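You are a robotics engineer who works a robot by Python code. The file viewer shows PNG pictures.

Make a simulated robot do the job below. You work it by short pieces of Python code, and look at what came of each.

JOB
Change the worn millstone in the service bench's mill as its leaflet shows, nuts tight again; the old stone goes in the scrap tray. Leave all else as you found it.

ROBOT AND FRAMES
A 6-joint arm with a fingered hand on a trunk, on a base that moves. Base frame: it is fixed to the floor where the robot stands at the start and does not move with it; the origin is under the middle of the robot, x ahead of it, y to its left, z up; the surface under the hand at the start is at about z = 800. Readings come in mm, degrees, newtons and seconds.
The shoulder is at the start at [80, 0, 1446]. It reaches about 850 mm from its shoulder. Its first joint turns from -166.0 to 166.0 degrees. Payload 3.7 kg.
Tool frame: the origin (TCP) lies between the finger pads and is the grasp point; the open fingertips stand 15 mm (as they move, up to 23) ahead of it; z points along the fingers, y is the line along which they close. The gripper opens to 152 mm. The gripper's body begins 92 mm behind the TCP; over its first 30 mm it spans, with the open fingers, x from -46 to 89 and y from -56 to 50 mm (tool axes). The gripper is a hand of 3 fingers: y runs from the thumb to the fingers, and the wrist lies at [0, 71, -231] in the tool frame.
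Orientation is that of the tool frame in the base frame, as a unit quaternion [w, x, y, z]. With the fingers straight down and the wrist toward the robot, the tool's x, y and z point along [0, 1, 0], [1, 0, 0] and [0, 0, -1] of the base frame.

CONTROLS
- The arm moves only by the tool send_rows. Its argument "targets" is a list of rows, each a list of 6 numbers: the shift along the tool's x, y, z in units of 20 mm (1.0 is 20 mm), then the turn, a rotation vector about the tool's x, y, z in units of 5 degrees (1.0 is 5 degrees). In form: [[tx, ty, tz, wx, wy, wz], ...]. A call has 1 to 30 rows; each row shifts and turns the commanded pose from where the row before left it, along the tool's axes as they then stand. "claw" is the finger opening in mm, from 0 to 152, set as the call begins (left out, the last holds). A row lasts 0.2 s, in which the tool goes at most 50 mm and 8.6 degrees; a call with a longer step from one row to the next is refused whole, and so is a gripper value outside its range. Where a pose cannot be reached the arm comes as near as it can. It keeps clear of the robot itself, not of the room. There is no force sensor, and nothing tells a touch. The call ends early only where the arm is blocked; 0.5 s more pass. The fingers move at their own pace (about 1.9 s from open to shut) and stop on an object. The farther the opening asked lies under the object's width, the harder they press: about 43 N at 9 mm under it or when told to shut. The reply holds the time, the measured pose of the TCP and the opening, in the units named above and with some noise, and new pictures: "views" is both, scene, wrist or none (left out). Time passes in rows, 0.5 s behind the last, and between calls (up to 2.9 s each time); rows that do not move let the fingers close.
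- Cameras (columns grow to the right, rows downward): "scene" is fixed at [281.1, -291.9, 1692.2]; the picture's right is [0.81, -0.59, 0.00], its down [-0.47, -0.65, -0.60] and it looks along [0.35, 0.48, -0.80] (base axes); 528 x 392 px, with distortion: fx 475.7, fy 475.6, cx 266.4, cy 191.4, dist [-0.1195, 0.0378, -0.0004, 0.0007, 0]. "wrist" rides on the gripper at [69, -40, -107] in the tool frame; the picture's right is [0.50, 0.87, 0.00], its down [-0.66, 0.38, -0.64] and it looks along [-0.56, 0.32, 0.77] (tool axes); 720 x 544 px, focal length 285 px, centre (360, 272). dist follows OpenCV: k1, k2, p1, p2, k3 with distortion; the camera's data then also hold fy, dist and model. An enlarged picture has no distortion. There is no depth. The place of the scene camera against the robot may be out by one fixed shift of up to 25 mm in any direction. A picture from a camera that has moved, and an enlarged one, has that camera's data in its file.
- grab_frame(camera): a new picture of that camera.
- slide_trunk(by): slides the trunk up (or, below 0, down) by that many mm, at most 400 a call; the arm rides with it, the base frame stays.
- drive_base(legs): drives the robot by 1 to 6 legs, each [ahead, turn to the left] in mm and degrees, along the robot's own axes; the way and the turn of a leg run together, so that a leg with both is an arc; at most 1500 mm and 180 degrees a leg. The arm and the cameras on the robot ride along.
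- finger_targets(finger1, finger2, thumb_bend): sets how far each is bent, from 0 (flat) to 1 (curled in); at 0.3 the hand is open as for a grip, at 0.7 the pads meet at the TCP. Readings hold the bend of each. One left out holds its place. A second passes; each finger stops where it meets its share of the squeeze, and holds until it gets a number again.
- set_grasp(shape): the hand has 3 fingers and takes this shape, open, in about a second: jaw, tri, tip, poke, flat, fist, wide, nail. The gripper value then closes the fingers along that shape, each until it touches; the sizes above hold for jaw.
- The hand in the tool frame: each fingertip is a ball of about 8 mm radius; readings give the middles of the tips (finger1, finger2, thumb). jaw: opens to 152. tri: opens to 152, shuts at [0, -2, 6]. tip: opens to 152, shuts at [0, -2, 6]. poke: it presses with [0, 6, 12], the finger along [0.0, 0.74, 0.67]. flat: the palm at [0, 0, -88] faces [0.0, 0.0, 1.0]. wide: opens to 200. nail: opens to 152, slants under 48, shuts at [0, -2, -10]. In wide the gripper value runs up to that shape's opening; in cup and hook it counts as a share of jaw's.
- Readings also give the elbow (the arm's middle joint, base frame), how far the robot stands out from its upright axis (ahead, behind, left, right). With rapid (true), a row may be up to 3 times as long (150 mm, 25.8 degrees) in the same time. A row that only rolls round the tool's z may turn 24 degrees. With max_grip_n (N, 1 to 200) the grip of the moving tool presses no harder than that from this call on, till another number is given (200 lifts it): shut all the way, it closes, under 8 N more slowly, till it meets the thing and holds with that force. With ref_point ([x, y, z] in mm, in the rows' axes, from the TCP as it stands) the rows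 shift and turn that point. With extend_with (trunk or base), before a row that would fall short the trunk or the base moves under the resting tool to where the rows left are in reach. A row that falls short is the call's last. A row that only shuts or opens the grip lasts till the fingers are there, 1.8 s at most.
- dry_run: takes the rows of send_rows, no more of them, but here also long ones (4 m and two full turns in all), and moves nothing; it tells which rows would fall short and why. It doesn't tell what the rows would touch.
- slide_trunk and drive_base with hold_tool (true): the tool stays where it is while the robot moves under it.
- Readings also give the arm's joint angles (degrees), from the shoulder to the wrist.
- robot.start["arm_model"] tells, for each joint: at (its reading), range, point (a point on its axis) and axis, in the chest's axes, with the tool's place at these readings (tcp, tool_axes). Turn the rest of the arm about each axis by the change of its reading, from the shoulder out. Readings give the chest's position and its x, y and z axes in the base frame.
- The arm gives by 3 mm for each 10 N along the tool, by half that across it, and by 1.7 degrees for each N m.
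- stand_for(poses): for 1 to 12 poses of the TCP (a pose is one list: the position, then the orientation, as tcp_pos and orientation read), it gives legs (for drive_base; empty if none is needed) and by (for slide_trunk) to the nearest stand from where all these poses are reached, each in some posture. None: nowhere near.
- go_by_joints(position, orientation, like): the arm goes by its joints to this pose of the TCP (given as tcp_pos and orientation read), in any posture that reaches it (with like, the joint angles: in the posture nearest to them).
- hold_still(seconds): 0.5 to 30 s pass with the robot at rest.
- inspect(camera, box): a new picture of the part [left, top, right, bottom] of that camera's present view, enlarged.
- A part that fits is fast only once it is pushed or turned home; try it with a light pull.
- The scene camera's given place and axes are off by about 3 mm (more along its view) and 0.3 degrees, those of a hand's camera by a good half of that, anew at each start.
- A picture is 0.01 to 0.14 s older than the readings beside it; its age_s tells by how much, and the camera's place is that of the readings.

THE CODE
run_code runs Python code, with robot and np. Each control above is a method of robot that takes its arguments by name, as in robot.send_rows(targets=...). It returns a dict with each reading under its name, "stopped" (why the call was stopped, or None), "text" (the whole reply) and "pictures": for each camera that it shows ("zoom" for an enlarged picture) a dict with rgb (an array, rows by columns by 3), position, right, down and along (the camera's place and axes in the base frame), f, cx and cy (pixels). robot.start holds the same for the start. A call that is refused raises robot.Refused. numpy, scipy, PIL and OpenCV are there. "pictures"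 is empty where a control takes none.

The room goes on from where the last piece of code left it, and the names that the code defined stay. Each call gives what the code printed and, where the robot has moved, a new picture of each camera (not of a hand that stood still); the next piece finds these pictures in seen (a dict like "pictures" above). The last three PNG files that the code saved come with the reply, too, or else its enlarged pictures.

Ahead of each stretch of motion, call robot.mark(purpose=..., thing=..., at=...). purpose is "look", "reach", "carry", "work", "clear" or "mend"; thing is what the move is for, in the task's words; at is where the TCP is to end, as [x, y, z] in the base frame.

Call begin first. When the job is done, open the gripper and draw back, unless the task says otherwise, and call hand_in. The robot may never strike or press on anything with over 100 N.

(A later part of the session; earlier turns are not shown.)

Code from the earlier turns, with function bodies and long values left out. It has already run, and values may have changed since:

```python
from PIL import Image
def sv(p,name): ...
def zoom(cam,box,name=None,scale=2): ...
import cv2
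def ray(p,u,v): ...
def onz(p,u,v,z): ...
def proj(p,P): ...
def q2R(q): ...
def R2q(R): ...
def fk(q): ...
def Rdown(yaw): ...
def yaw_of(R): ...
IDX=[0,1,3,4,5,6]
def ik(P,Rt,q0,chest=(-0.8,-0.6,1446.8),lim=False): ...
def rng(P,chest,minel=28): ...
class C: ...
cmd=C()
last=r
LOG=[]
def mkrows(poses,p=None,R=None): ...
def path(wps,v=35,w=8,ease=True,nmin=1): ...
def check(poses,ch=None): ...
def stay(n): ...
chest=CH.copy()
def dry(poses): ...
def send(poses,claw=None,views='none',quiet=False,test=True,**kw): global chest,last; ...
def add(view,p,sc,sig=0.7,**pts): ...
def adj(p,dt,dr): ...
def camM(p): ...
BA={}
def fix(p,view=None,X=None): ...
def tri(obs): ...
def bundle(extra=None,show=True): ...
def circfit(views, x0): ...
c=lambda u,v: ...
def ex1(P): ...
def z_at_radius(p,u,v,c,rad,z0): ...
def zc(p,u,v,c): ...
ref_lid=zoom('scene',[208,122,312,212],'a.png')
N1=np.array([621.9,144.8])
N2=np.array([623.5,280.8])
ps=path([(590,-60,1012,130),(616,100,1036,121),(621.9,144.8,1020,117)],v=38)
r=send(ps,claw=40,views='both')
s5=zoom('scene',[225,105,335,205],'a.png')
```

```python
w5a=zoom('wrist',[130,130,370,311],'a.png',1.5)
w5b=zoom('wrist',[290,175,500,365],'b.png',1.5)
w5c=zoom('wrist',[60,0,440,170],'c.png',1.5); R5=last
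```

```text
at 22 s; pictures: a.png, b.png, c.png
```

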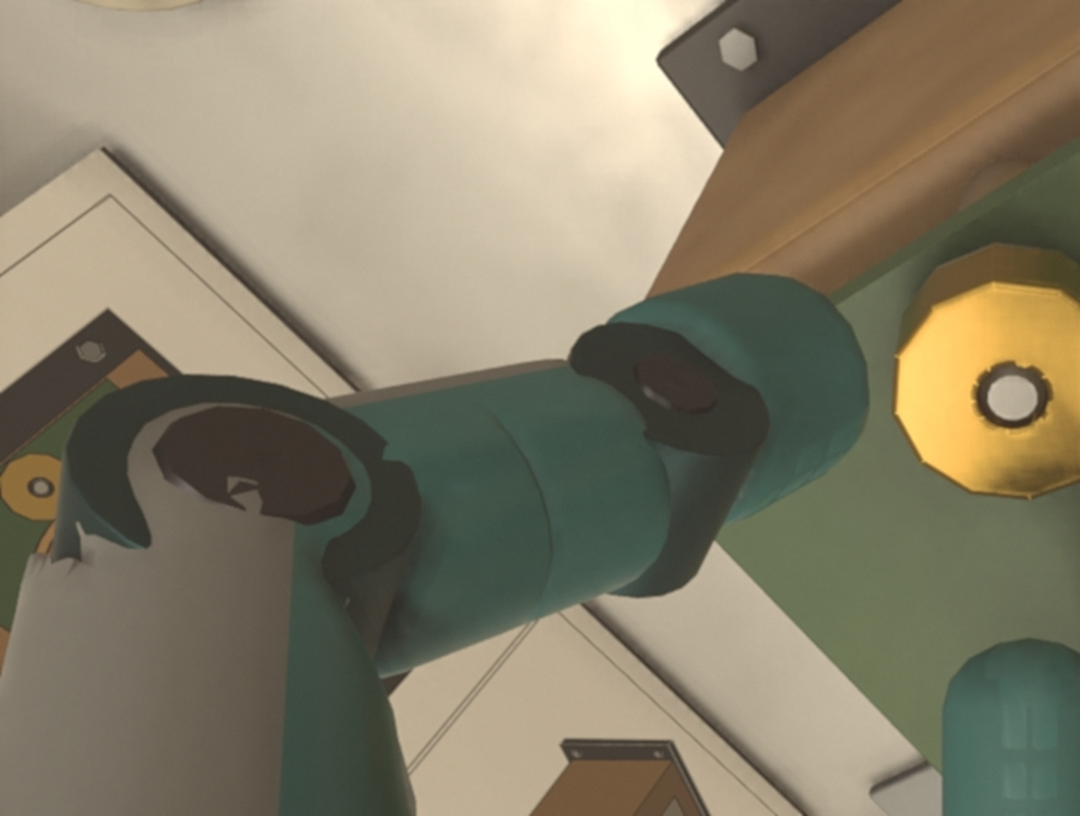

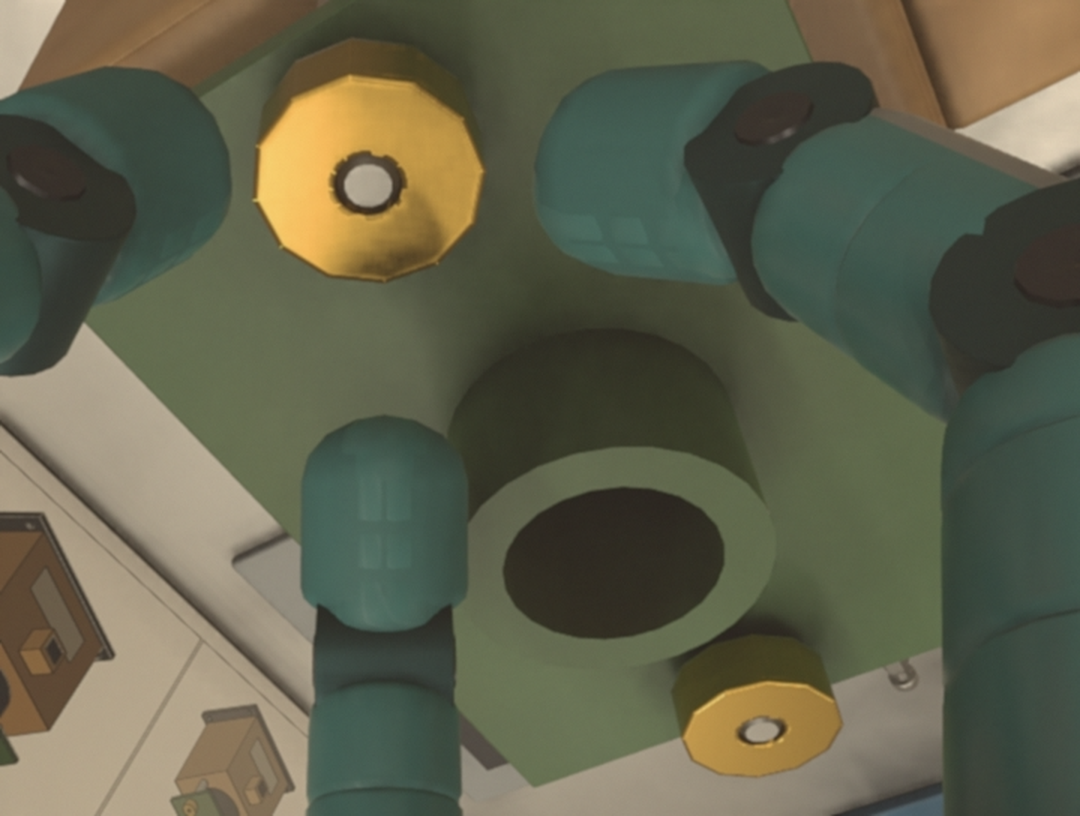

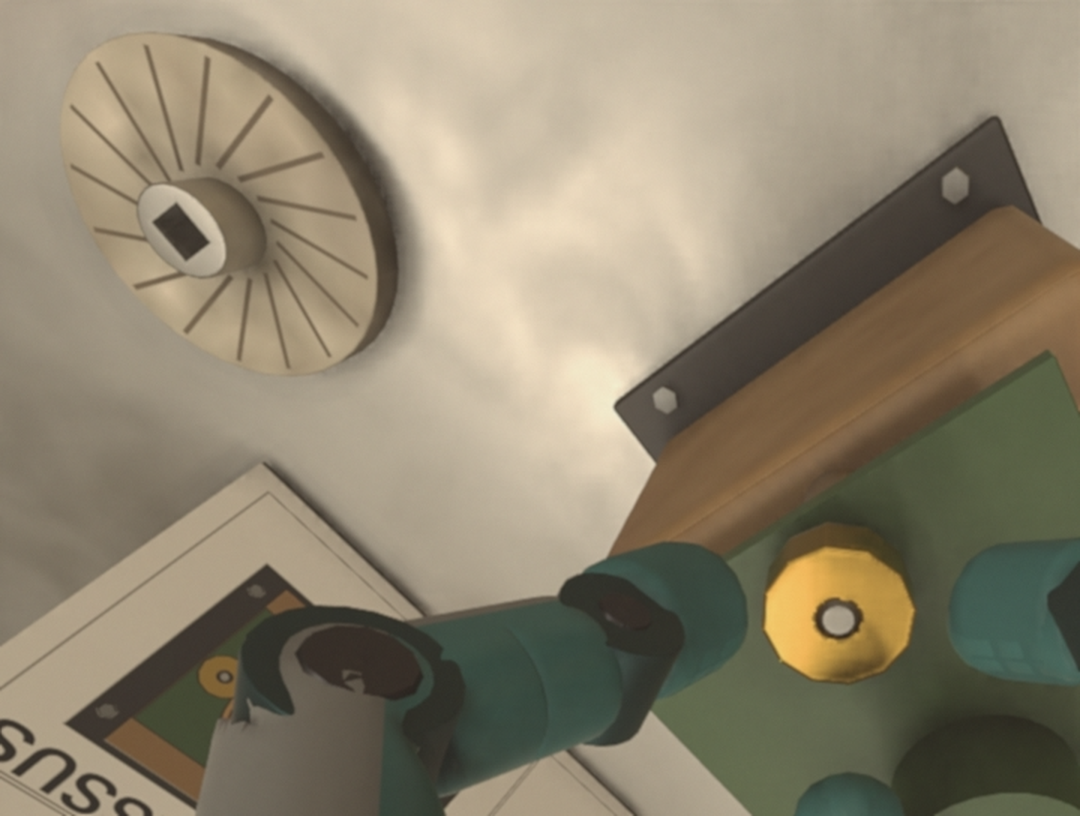

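```python
add('w5',w5b,1.5,1.2,stud1=(367,185),stud2=(761,731),lidD=(535,787))
add('w5',w5c,1.5,0.9,boltA=(665,400),boltB=(955,185),lidB=(1052,357),sq2=(153,222),sq3=(178,202),sq4=(210,241),sq1=(186,261))
add('S',ref_lid,2,0.7,stud1=(694,544),stud2=(343,163),lidD=(500,73),lidA=(934,522),lidB=(531,758))
def ex2(P): return ex1(P)+[(P['stud1'][2]-P['stud2'][2])/.2,(P['lidA'][2]-P['lidD'][2])/.3]
PT=bundle(ex2); print(BA['w5'])
Rt=q2R(R5['orientation']); Tt=np.array(R5['tcp_pos'])+BA['w5'][:3]
for n,a,b in [('dip',(677,383),(648,592)),('pip',(253,463),(740,543))]:
    P=tri([ray(fix(w5a,'w5'),a[0]/1.5,a[1]/1.5),ray(fix(s5),b[0]/2,b[1]/2)]); print(n,Rt.T@(P-Tt))
print('nut in tool',Rt.T@(PT['stud1']-Tt))
```

```text
cost 10.6 S [-0.105 15.366 -1.962 -0.123 -0.109 -0.033] M [-0.618  0.744  0.046 -0.149  0.153  0.031]
boltA [681.9 117.4 808.8] [1.1 0.9 2.3]
boltB [561.8 118.6 808.8] [0.9 0.8 2.3]
lidA [676.  128.8 972. ] [1.  0.8 2. ]
lidB [567.5 129.9 972. ] [0.9 0.7 2. ]
lidD [678.4 296.7 972.1] [1.3 1.4 2.1]
sq1 [767.7   5.5 837.8] [1.2 0.9 2.2]
sq2 [766.4  -5.2 837.7] [1.2 0.9 2.2]
sq3 [755.5  -3.9 837.8] [1.2 0.9 2.2]
sq4 [756.7   6.7 837.9] [1.2 0.9 2.2]
stud1 [621.9 145.  988.3] [0.9 0.8 2.1]
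stud2 [623.5 281.4 988.3] [1.1 1.3 2.1]
[ 0.231 -0.166 -0.257 -0.017 -0.014  0.015]
dip [  9.145 -37.771 -13.273]
pip [  9.233 -57.916 -41.596]
nut in tool [-0.927 -1.985 31.01 ]
at 22 s; pictures: none, as the robot has not moved
```

```python
N1=PT['stud1'][:2].copy(); N2=PT['stud2'][:2].copy()
robot.mark(purpose='reach',thing='near nut',at=[622,145,990.5])
r=send(path([(*N1,1000,106),(*N1,990.5,103)],v=12,w=5),views='both'); R6=r
w6=zoom('wrist',[280,170,440,320],'a.png',1.5)
s6=zoom('scene',[245,145,325,205],'b.png')
```

```text
t 23.2 tcp [621.4, 146.0, 989.9] yaw 102.7 err [-0.5  1.  -0.6] [-0.   0.3 -0.3] w 39.9 q [-27.6, 30.9, 0.0, 77.3, -42.6, -113.6, -91.0] chest z 1446.8 stopped None
at 23 s; pictures: scene, wrist, a.png, b.png
```

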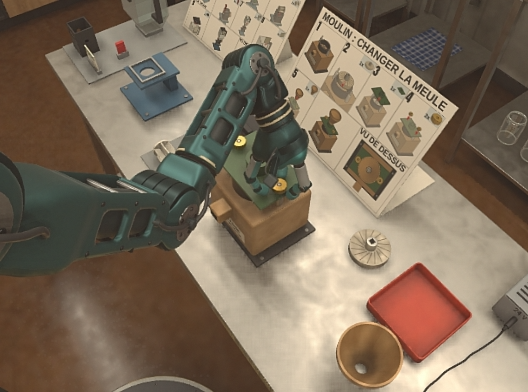

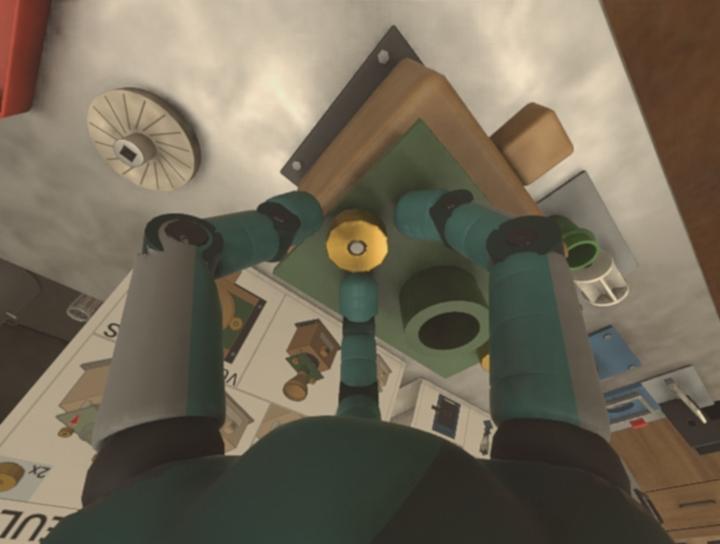

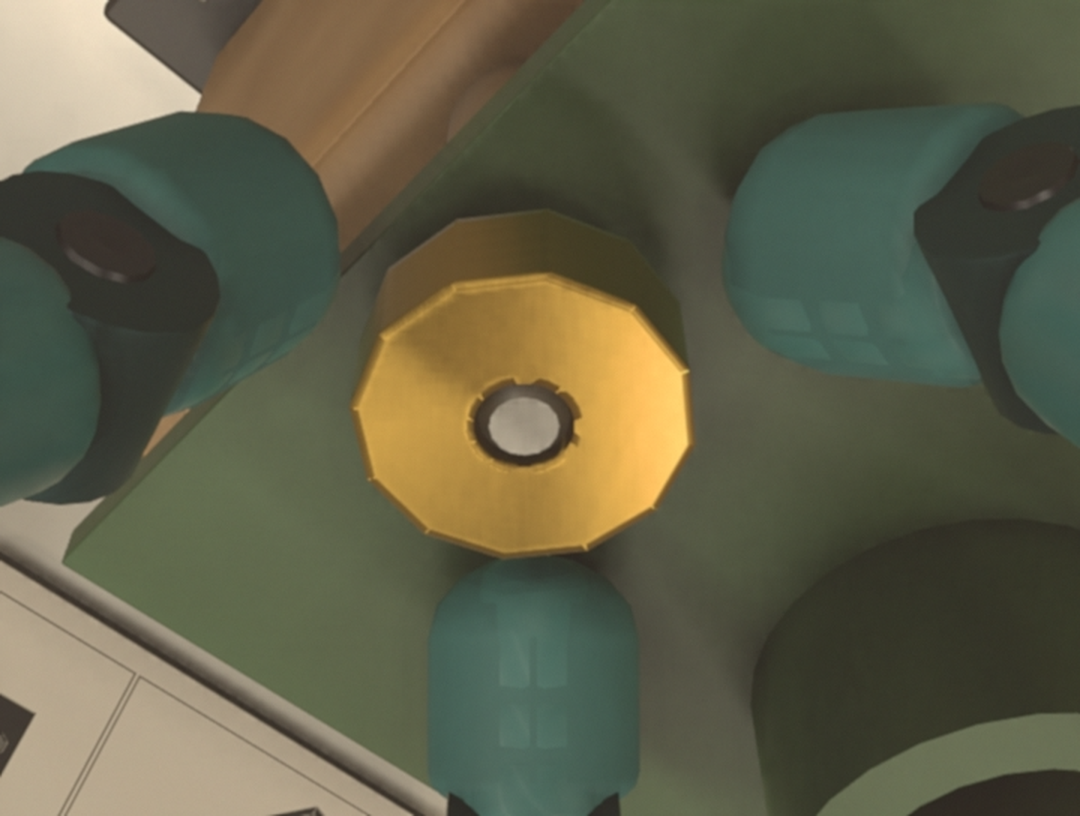

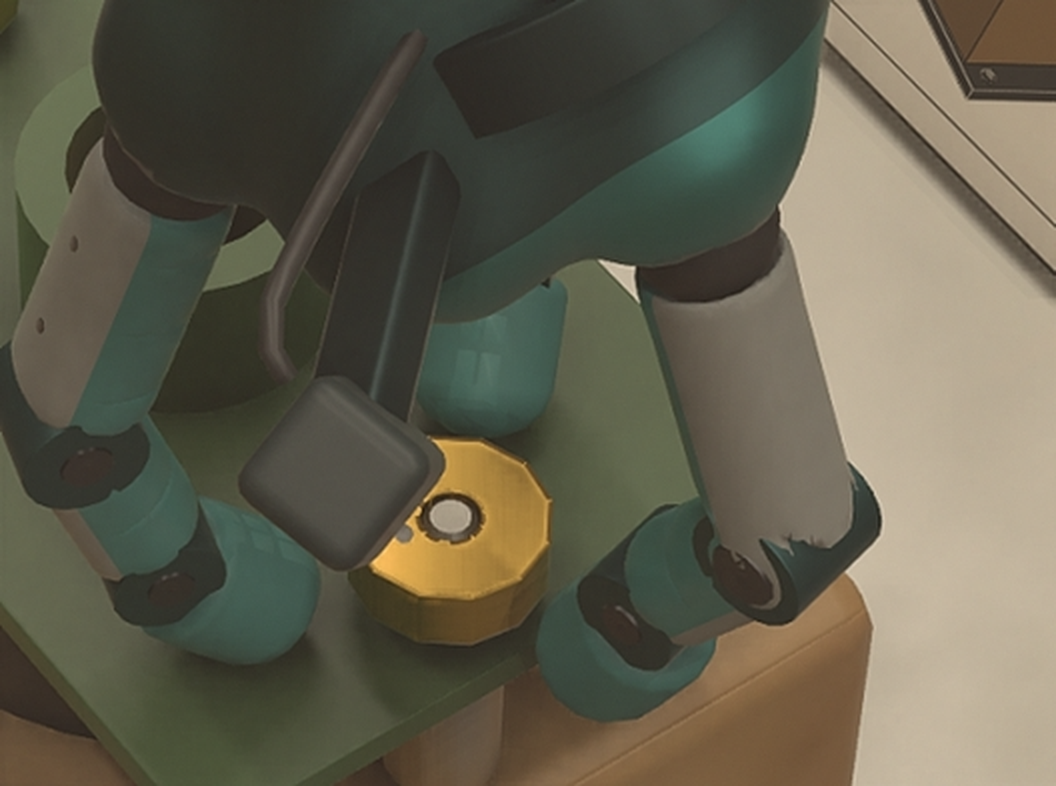

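```python
add('w6',w6,1.5,1.5,stud1=(524,425))
def roll(y1,step=10,z=None,xy=None):
    y0=yaw_of(cmd.R); y0+=360*round((y1-y0)/360)
    n=int(np.ceil(abs(y1-y0)/step+.8)); wt=np.ones(n); wt[0]=.6; wt[-1]=.6; u=np.cumsum(wt)/wt.sum()
    P1=cmd.p.copy()
    if z is not None: P1[2]=z
    if xy is not None: P1[:2]=xy
    return [(cmd.p+(P1-cmd.p)*t,Rdown(y0+(y1-y0)*t)) for t in u]
robot.mark(purpose='work',thing='near nut (unscrew)',at=[622,145,990.5])
r=send(stay(1),claw=15,max_grip_n=40); print(r['fingertips'])
g1=zoom('wrist',[280,170,440,320],'a.png',1.2)
r=send(roll(186,step=8),views='both'); print(r['fingertips'])
g2=zoom('wrist',[280,170,440,320],'b.png',1.2)
s7=zoom('scene',[245,145,325,205],'c.png')
```

```text
t 24.3 tcp [623.2, 145.3, 987.1] yaw 102.7 err [ 1.3  0.3 -3.4] [-0.3  0.3 -0.3] w 29.5 q [-27.6, 30.8, 0.0, 77.1, -42.6, -113.3, -90.9] chest z 1447.8 stopped None
[[16.9, 10.5, 3.7], [-15.7, 8.9, 3.0], [0.2, -19.1, 3.8]]
t 27.2 tcp [623.6, 148.6, 989.1] yaw -173.8 err [ 1.7  3.6 -1.4] [-0.2  0.2  0.2] w 27.3 q [-21.4, 17.4, 0.0, 100.0, -10.0, -78.6, -166.3] chest z 1445.7 stopped None
[[18.7, 11.0, 5.3], [-13.2, 8.1, 4.3], [0.1, -15.7, 2.8]]
at 27 s; pictures: scene, wrist, a.png, b.png, c.png
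```

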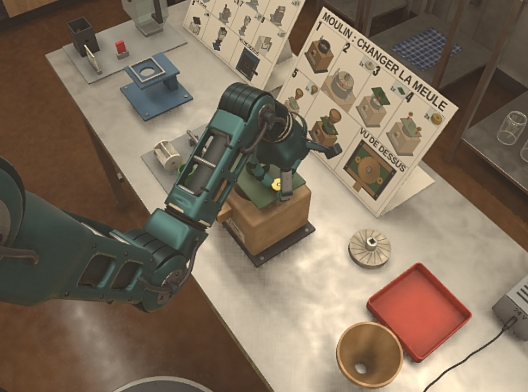

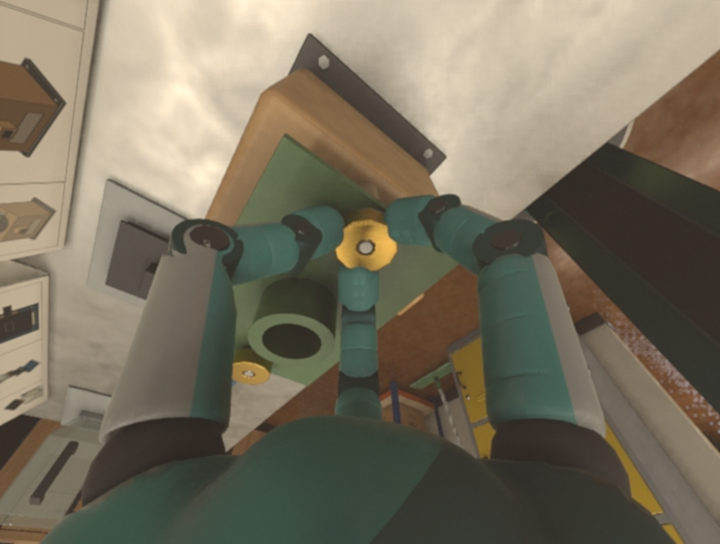

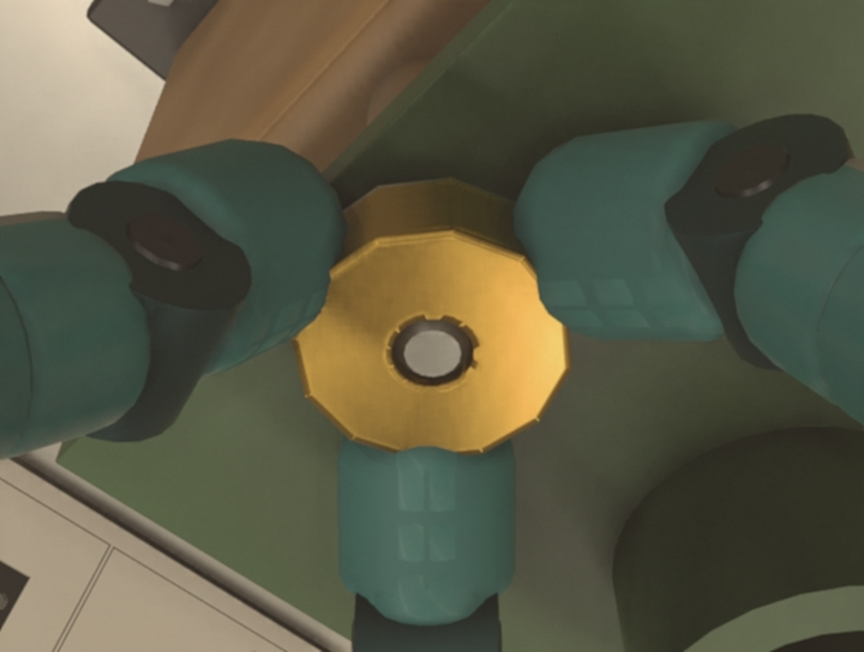

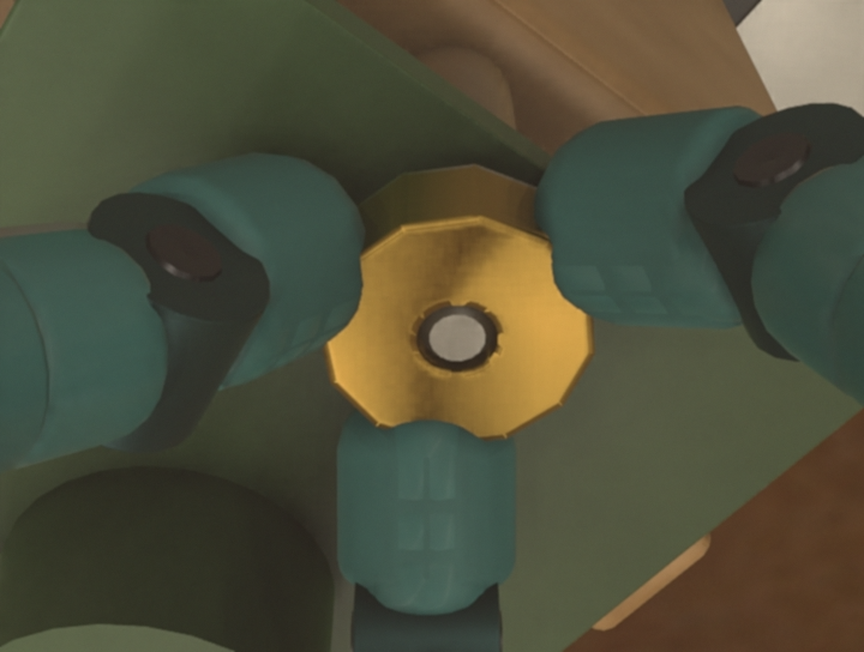

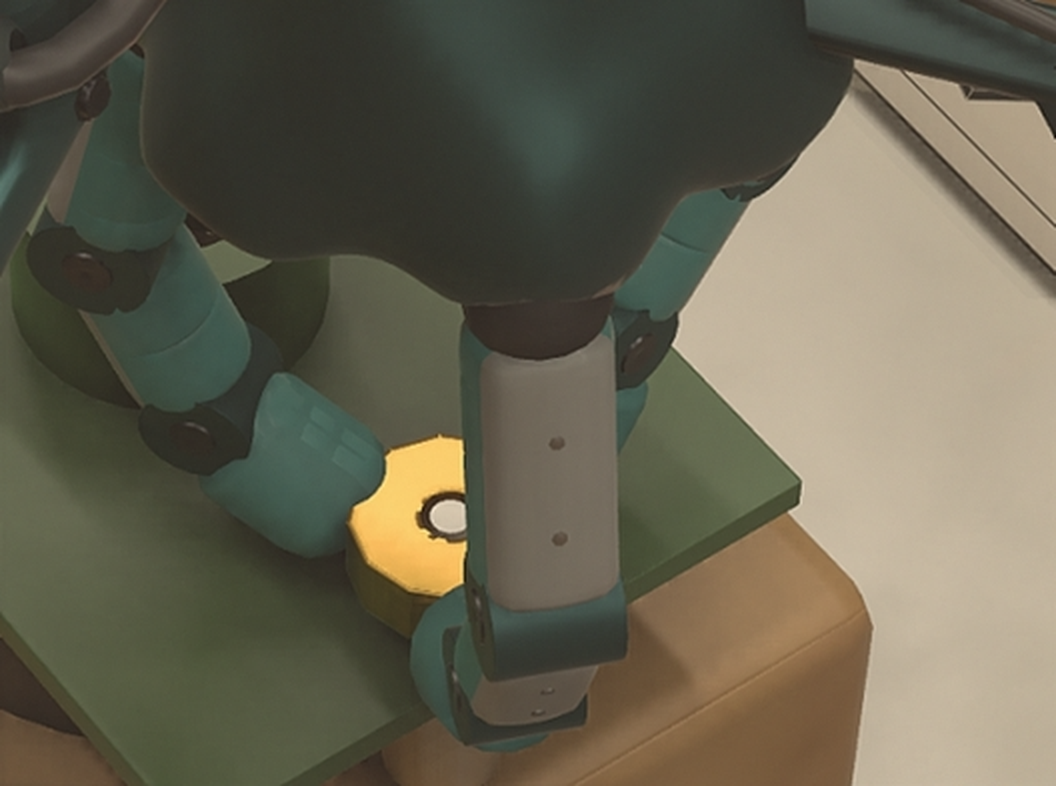

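```python
def swing(y1,z1,xy,lift=8,step=8.4):
    ps=roll(y1,step=step,z=z1,xy=xy); n=len(ps)
    return [(P+[0,0,lift*min(1,1.6*np.sin(np.pi*(i+1)/n))],Q) for i,(P,Q) in enumerate(ps)]
TURN={1:83,2:0}
ps=stay(1)+swing(103,991.5,N1,lift=7)
r=send(ps,claw=39,views='both')
g3=zoom('wrist',[297,200,417,290],'a.png',1.5)
s8=zoom('scene',[245,145,325,205],'b.png')
```

```text
t 30.8 tcp [622.7, 145.8, 990.3] yaw 102.7 err [ 0.8  0.8 -1.2] [-0.4  0.1 -0.3] w 37.8 q [-27.6, 30.8, 0.0, 77.7, -43.0, -113.7, -91.2] chest z 1447.4 stopped None
at 31 s; pictures: scene, wrist, a.png, b.png
```

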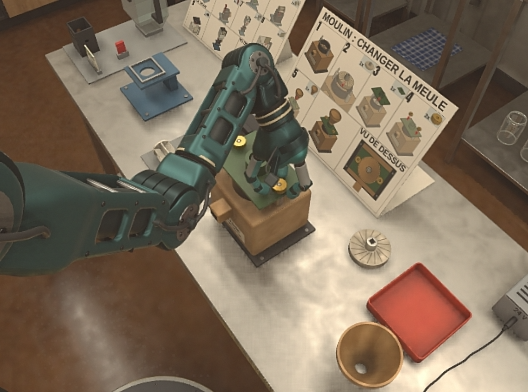

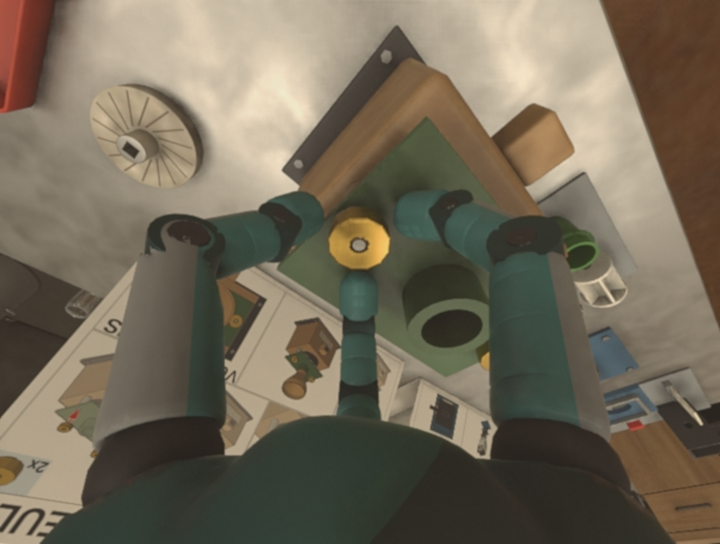

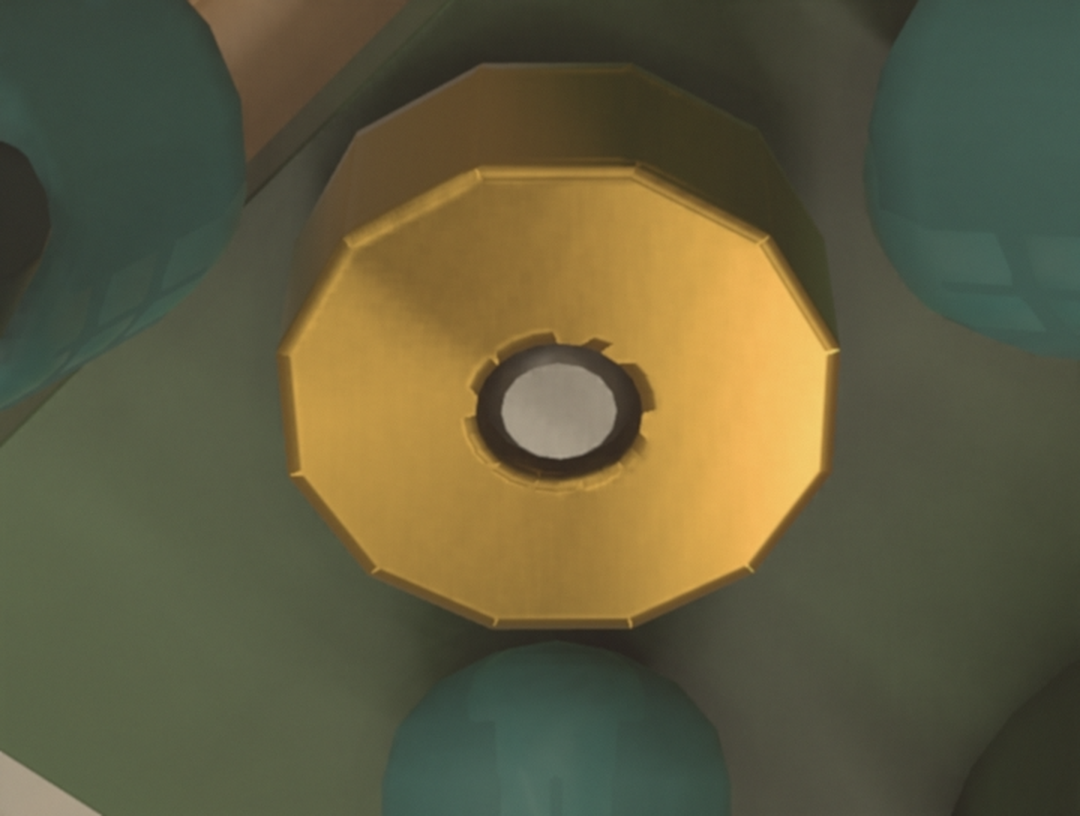

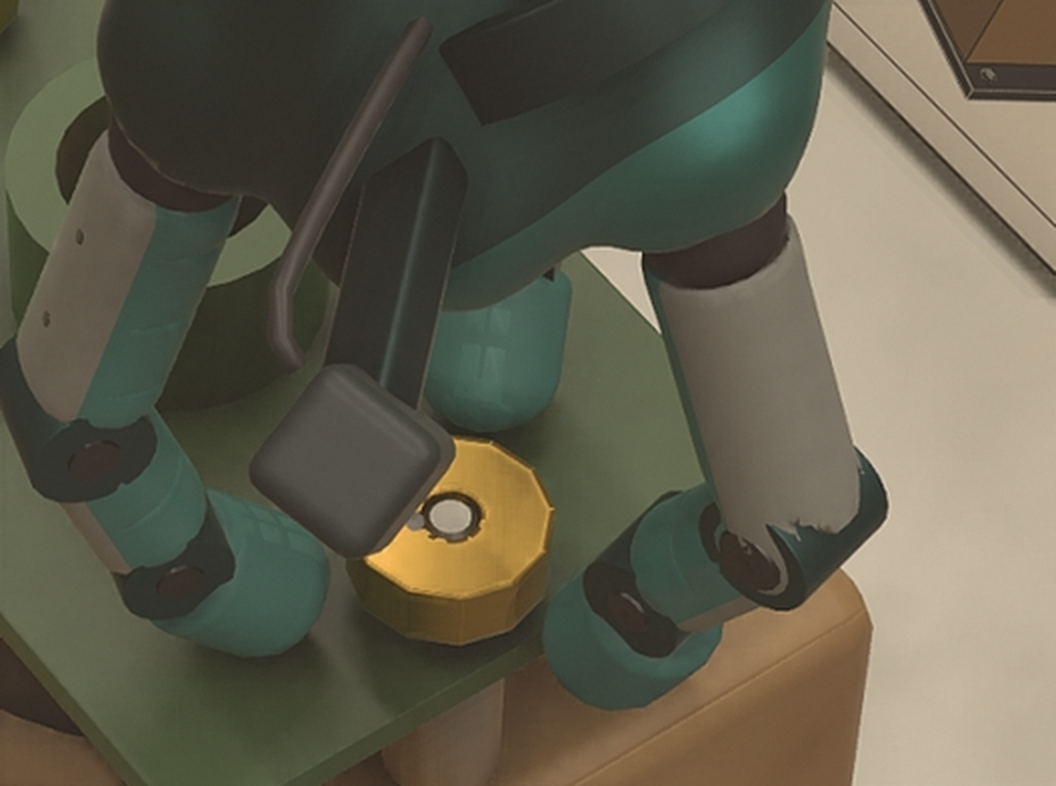

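```python
def rise(p,verts,stud,sc):
    p=fix(p); V=np.array([onz(p,u/sc,v/sc,988.3) for u,v in verts]); c=V.mean(0); s=onz(p,stud[0]/sc,stud[1]/sc,988.3)
    o,d=ray(p,stud[0]/sc,stud[1]/sc); h=d[:2]/np.linalg.norm(d[:2])
    a=np.angle(np.mean(np.exp(12j*np.arctan2(V[:,1]-c[1],V[:,0]-c[0]))))/12
    return 'rise %.2f'%(((c-s)[:2]@h)*abs(d[2])/np.linalg.norm(d[:2])),'angle %.1f'%np.degrees(a),s
print(rise(w6,[(453,285),(548,275),(637,308),(688,371),(692,444),(657,508),(587,549),(504,556),(426,532),(371,480),(354,407),(381,336)],(524,425),1.5))
print(rise(g3,[(481,170),(637,166),(767,238),(837,351),(830,471),(753,571),(631,626),(495,626),(373,572),(293,475),(281,355),(346,240)],(559,411),1.5))
now=zoom('scene',[208,122,312,212],'a.png')
a=Image.fromarray(ref_lid['rgb']).convert('L'); b=Image.fromarray(now['rgb']).convert('L')
Image.merge('RGB',(a,b,b)).resize((1056,786),Image.LANCZOS).save('b.png')
```

```text
('rise 0.14', 'angle 5.1', array([620.662, 144.728, 988.3  ]))
('rise 0.23', 'angle -1.7', array([620.467, 144.535, 988.3  ]))
at 31 s; pictures: a.png, b.png
```

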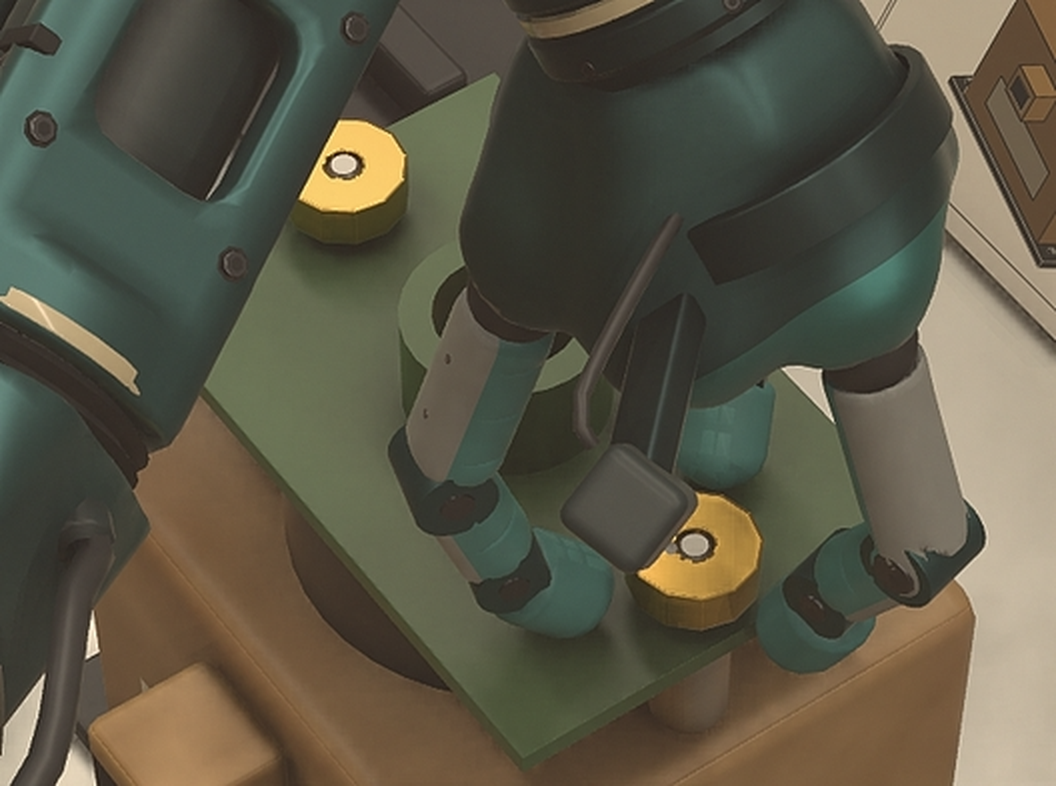

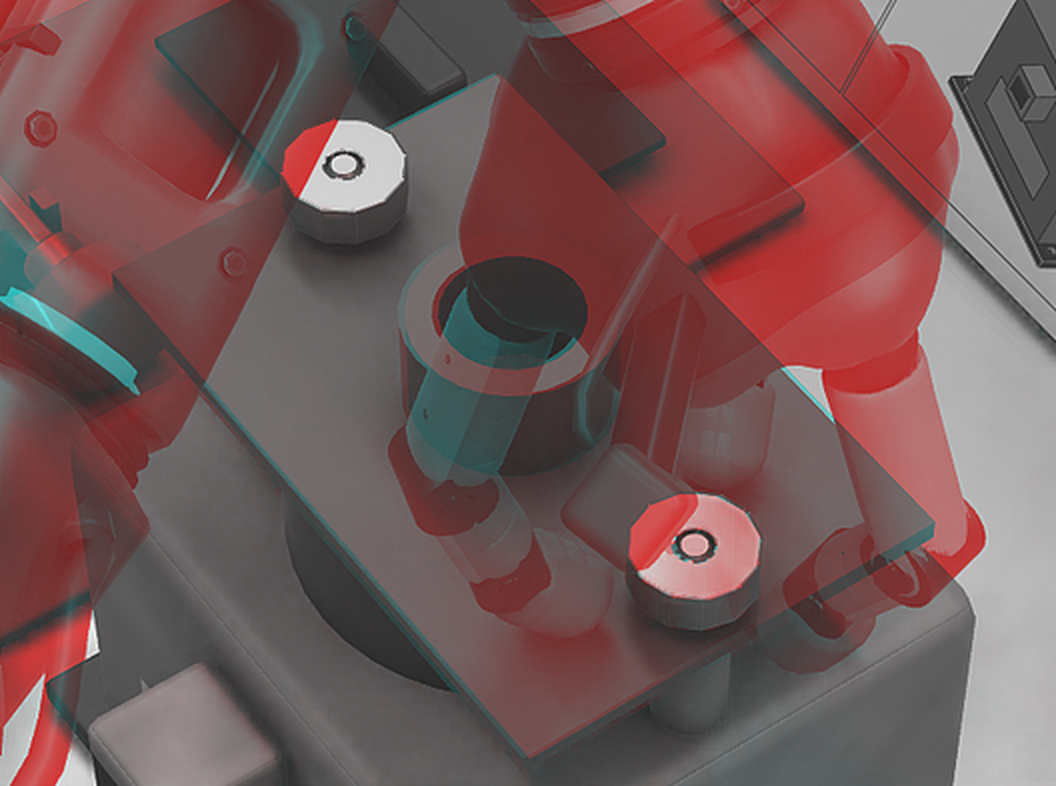

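```python
def stroke(y1,N,z0,z1,grip=15,step=8.4,name=None):
    ps=[(np.array([*N,z0]),cmd.R.copy())] if abs(cmd.p[2]-z0)>.05 or np.abs(cmd.p[:2]-N).max()>.05 else []
    if ps: send(ps,quiet=True)
    r=send(stay(1)+roll(y1,step=step,z=z1),claw=15,max_grip_n=grip,views='none'); print(r['fingertips'])
    if name: return zoom('wrist',[297,195,417,285],name,1.2)
g4=stroke(187,N1,991.5,995,name='a.png'); TURN[1]+=84
s9=zoom('scene',[245,145,325,205],'b.png')
```

```text
t 34.1 tcp [623.5, 146.8, 991.5] yaw -173.0 err [ 1.6  1.8 -3.5] [-0.3  0.3 -0. ] w 25.5 q [-21.1, 17.5, 0.0, 100.4, -9.2, -79.2, -167.5] chest z 1447.2 stopped None
[[19.3, 10.9, 6.1], [-16.4, 8.6, 5.4], [-0.3, -18.4, 4.9]]
at 34 s; pictures: scene, wrist, a.png, b.png
```

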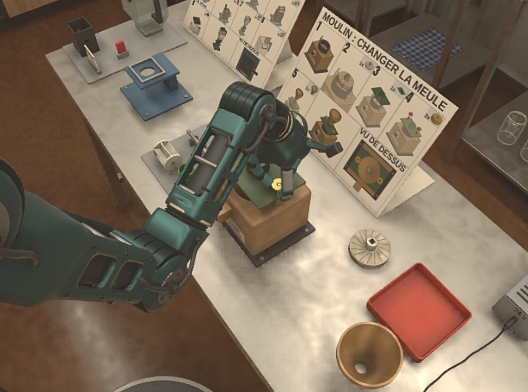

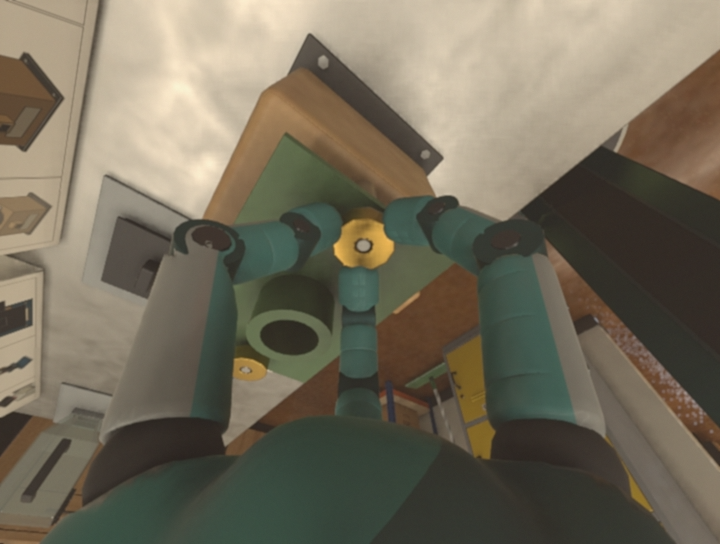

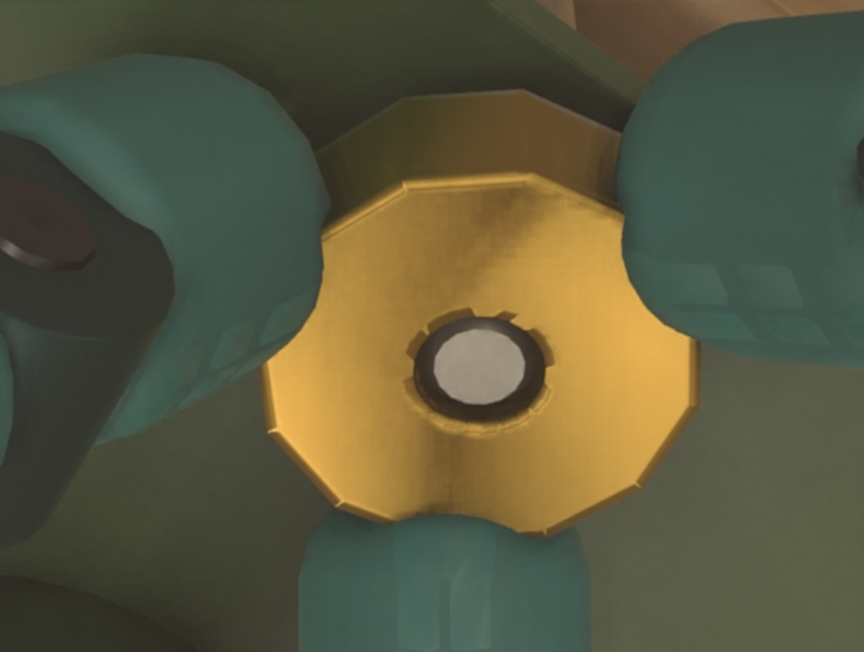

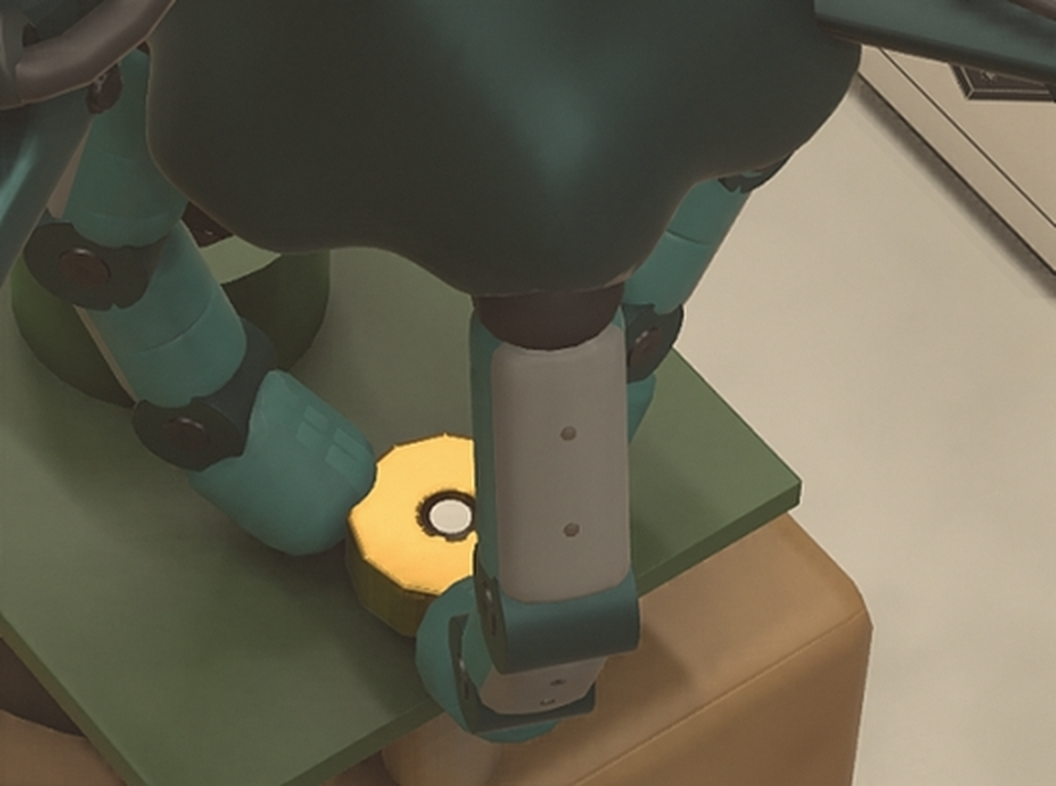

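```python
def swing(y1,z1,xy,lift=10,step=8.4):
    ps=roll(y1,step=step,z=z1,xy=xy); n=len(ps)
    return [(P+[0,0,lift*min(1,1.9*np.sin(np.pi*(i+1)/n))],Q) for i,(P,Q) in enumerate(ps)]
def stud_off(p):
    """stud centre and hole centre in a wrist zoom of the gripped nut"""
    im=p['rgb'].astype(float); Rr,G,B=im[...,0],im[...,1],im[...,2]
    yel=((Rr-B)>55)&(Rr>G*1.08); yel=cv2.morphologyEx(yel.astype(np.uint8),cv2.MORPH_CLOSE,np.ones((5,5)))
    n,lab,stt,cen=cv2.connectedComponentsWithStats(1-yel)
    c=[i for i in range(1,n) if 3000<stt[i,4]<16000 and 200<cen[i][0]<520 and 150<cen[i][1]<450]
    if not c: return None
    m=lab==c[0]; g=im.mean(2); th=(np.percentile(g[m],10)+np.percentile(g[m],85))/2
    s=cv2.morphologyEx((m&(g>th)&((Rr-B)<40)).astype(np.uint8),cv2.MORPH_OPEN,np.ones((9,9)))>0
    if s.sum()==0: return cen[c[0]].round(1),None
    sc=np.array(np.nonzero(s)).mean(1)[::-1]
    return cen[c[0]].round(1),(sc-cen[c[0]]).round(1),int(s.sum())
print(stud_off(g4))
def uncycle(k,N,ya,yb,zg,name):
    send(stay(1)+swing(ya,zg,N),claw=38,quiet=True)
    p=stroke(yb,N,zg,zg+3.5,name=name); TURN[k]+=yb-ya
    print('turned',TURN[k],stud_off(p)); return p
for nm in 'abc':
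    p=uncycle(1,N1,103,188,992,nm+'.png')
    if LOG[-1][3][2]>-1.8: break
```

```text
(array([399.1, 307.8]), array([-0.1, -2.5]), 3761)
t 41.0 tcp [622.3, 147.8, 992.7] yaw -172.0 err [ 0.4  2.8 -2.8] [-0.2  0.2 -0. ] w 27.4 q [-21.0, 17.3, 0.0, 100.7, -8.6, -79.0, -168.4] chest z 1446.6 stopped None
[[18.9, 11.1, 6.0], [-15.8, 8.9, 5.4], [0.0, -17.7, 5.0]]
turned 252 (array([398.1, 303.3]), array([-0.4, -4.5]), 3763)
t 47.9 tcp [622.1, 148.4, 992.5] yaw -172.0 err [ 0.2  3.4 -3. ] [-0.4  0.1 -0. ] w 27.3 q [-21.1, 17.5, 0.0, 100.6, -8.8, -79.2, -168.3] chest z 1446.4 stopped None
[[19.0, 12.1, 5.6], [-16.2, 9.0, 4.8], [0.0, -18.3, 4.2]]
turned 337 (array([401.2, 298.8]), array([-0.3, -6. ]), 3759)
t 54.8 tcp [621.5, 145.3, 993.6] yaw -172.0 err [-0.4  0.3 -1.9] [-0.3  0.3  0. ] w 26.6 q [-21.0, 17.4, 0.0, 100.6, -8.7, -79.3, -168.4] chest z 1446.2 stopped None
[[17.5, 10.1, 6.3], [-16.8, 9.6, 4.4], [0.2, -19.6, 4.4]]
turned 422 (array([376.1, 311.2]), array([ 0.3, -8.4]), 3727)
at 55 s; pictures: scene, wrist, a.png, b.png, c.png
```

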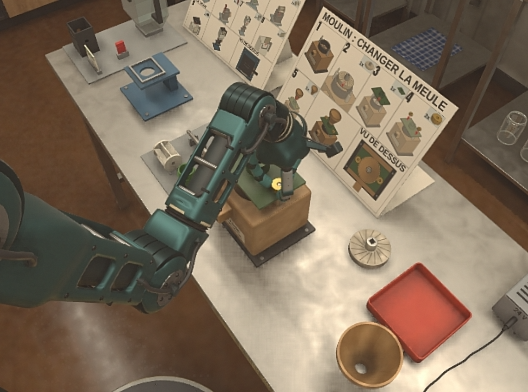

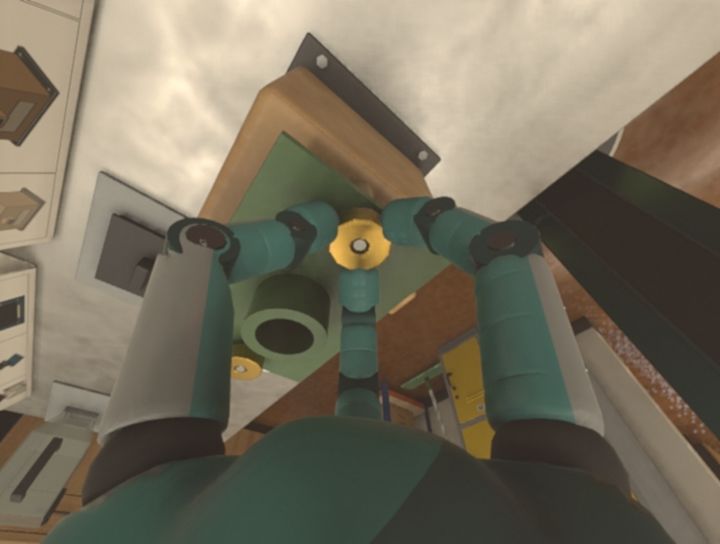

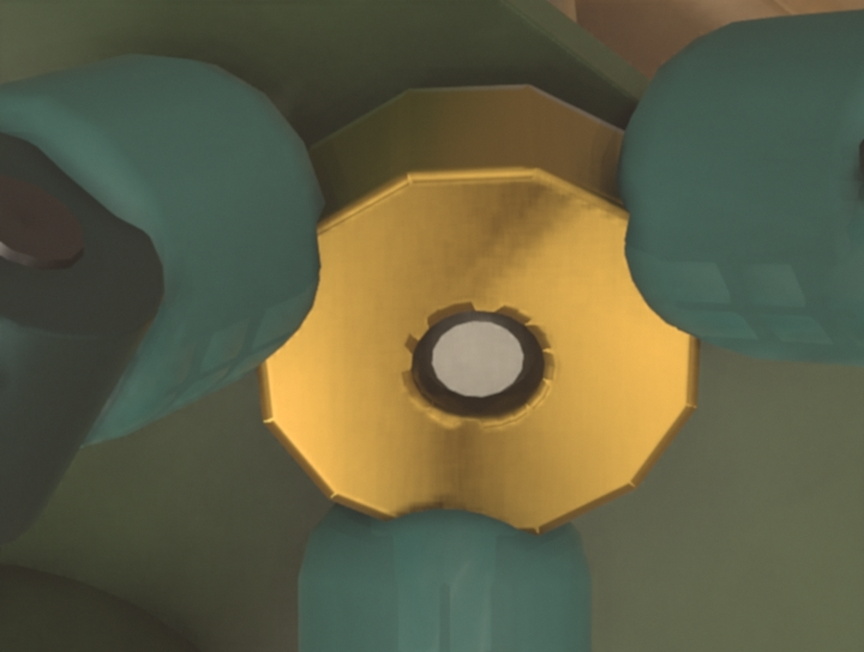

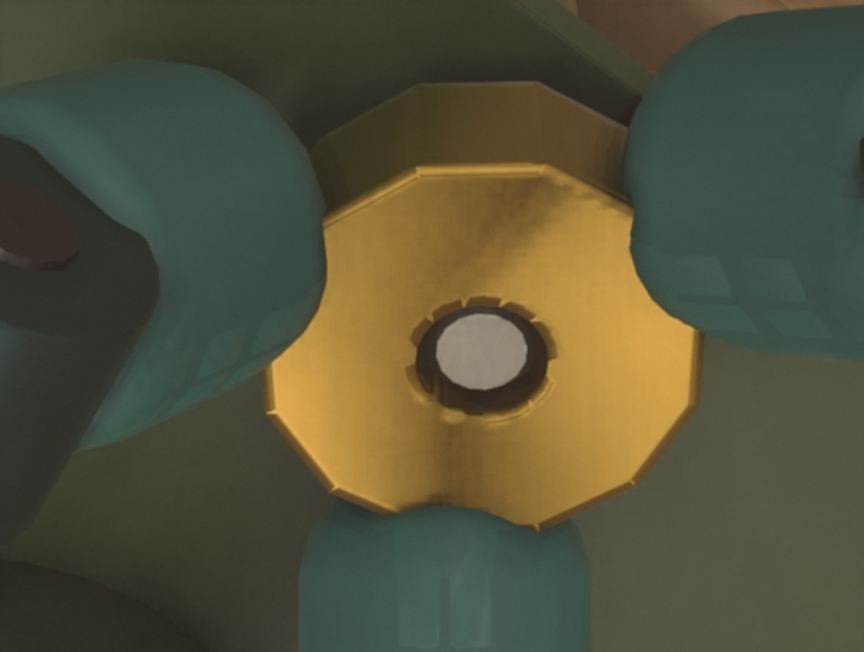

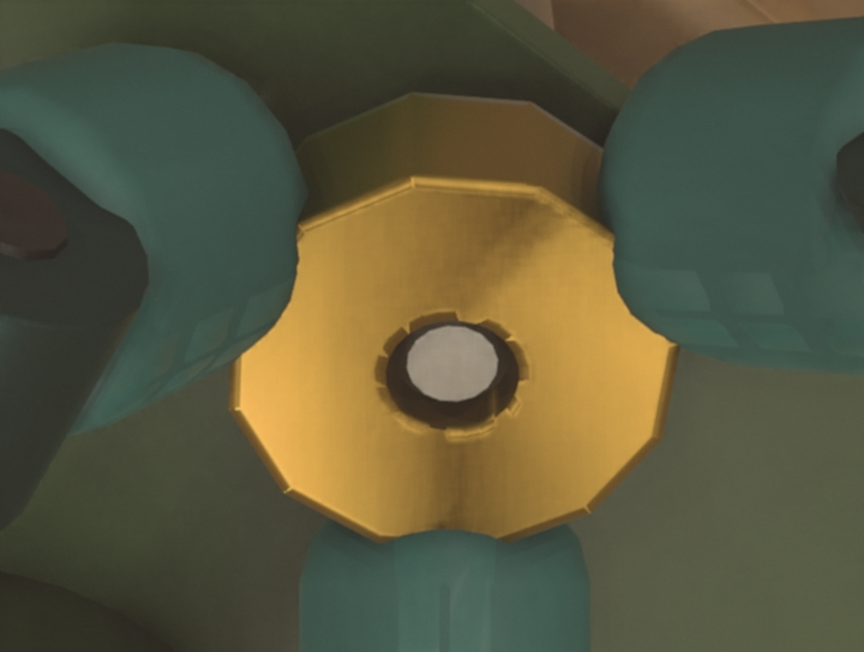

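```python
prev=8.4
for nm in 'abc':
    p=uncycle(1,N1,103,188,992.5,nm+'.png'); so=stud_off(p)
    if so is None or so[1] is None or -so[1][1]>prev+4.5 or so[2]<3000: break
    prev=-so[1][1]
```

```text
t 61.9 tcp [622.1, 145.4, 993.3] yaw -171.9 err [ 0.2  0.4 -2.7] [-0.2  0.1  0.1] w 26.8 q [-20.9, 17.1, 0.0, 100.8, -8.5, -78.9, -168.6] chest z 1446.2 stopped None
[[18.4, 10.2, 4.7], [-16.4, 10.0, 4.4], [-0.6, -18.5, 5.2]]
turned 507 (array([373. , 321.5]), array([  0.3, -10.8]), 3721)
t 68.8 tcp [622.8, 145.5, 991.7] yaw -171.9 err [ 0.9  0.5 -4.3] [-0.5  0.3  0.1] w 26.4 q [-21.0, 17.5, 0.0, 100.4, -8.8, -79.2, -168.6] chest z 1446.2 stopped None
[[17.8, 9.3, 5.8], [-17.1, 10.1, 4.7], [0.3, -18.5, 5.0]]
turned 592 (array([388. , 332.5]), array([ -0.5, -12.9]), 3653)
t 75.8 tcp [622.4, 147.4, 992.4] yaw -172.1 err [ 0.5  2.4 -3.6] [-0.2 -0.  -0.1] w 27.0 q [-20.9, 17.2, 0.0, 100.8, -8.5, -78.9, -168.3] chest z 1446.0 stopped None
[[18.5, 11.6, 6.0], [-15.4, 8.8, 4.8], [0.2, -19.5, 5.4]]
turned 677 (array([399.2, 317.2]), array([ -0.4, -13.8]), 3707)
at 76 s; pictures: scene, wrist, a.png, b.png, c.png
```

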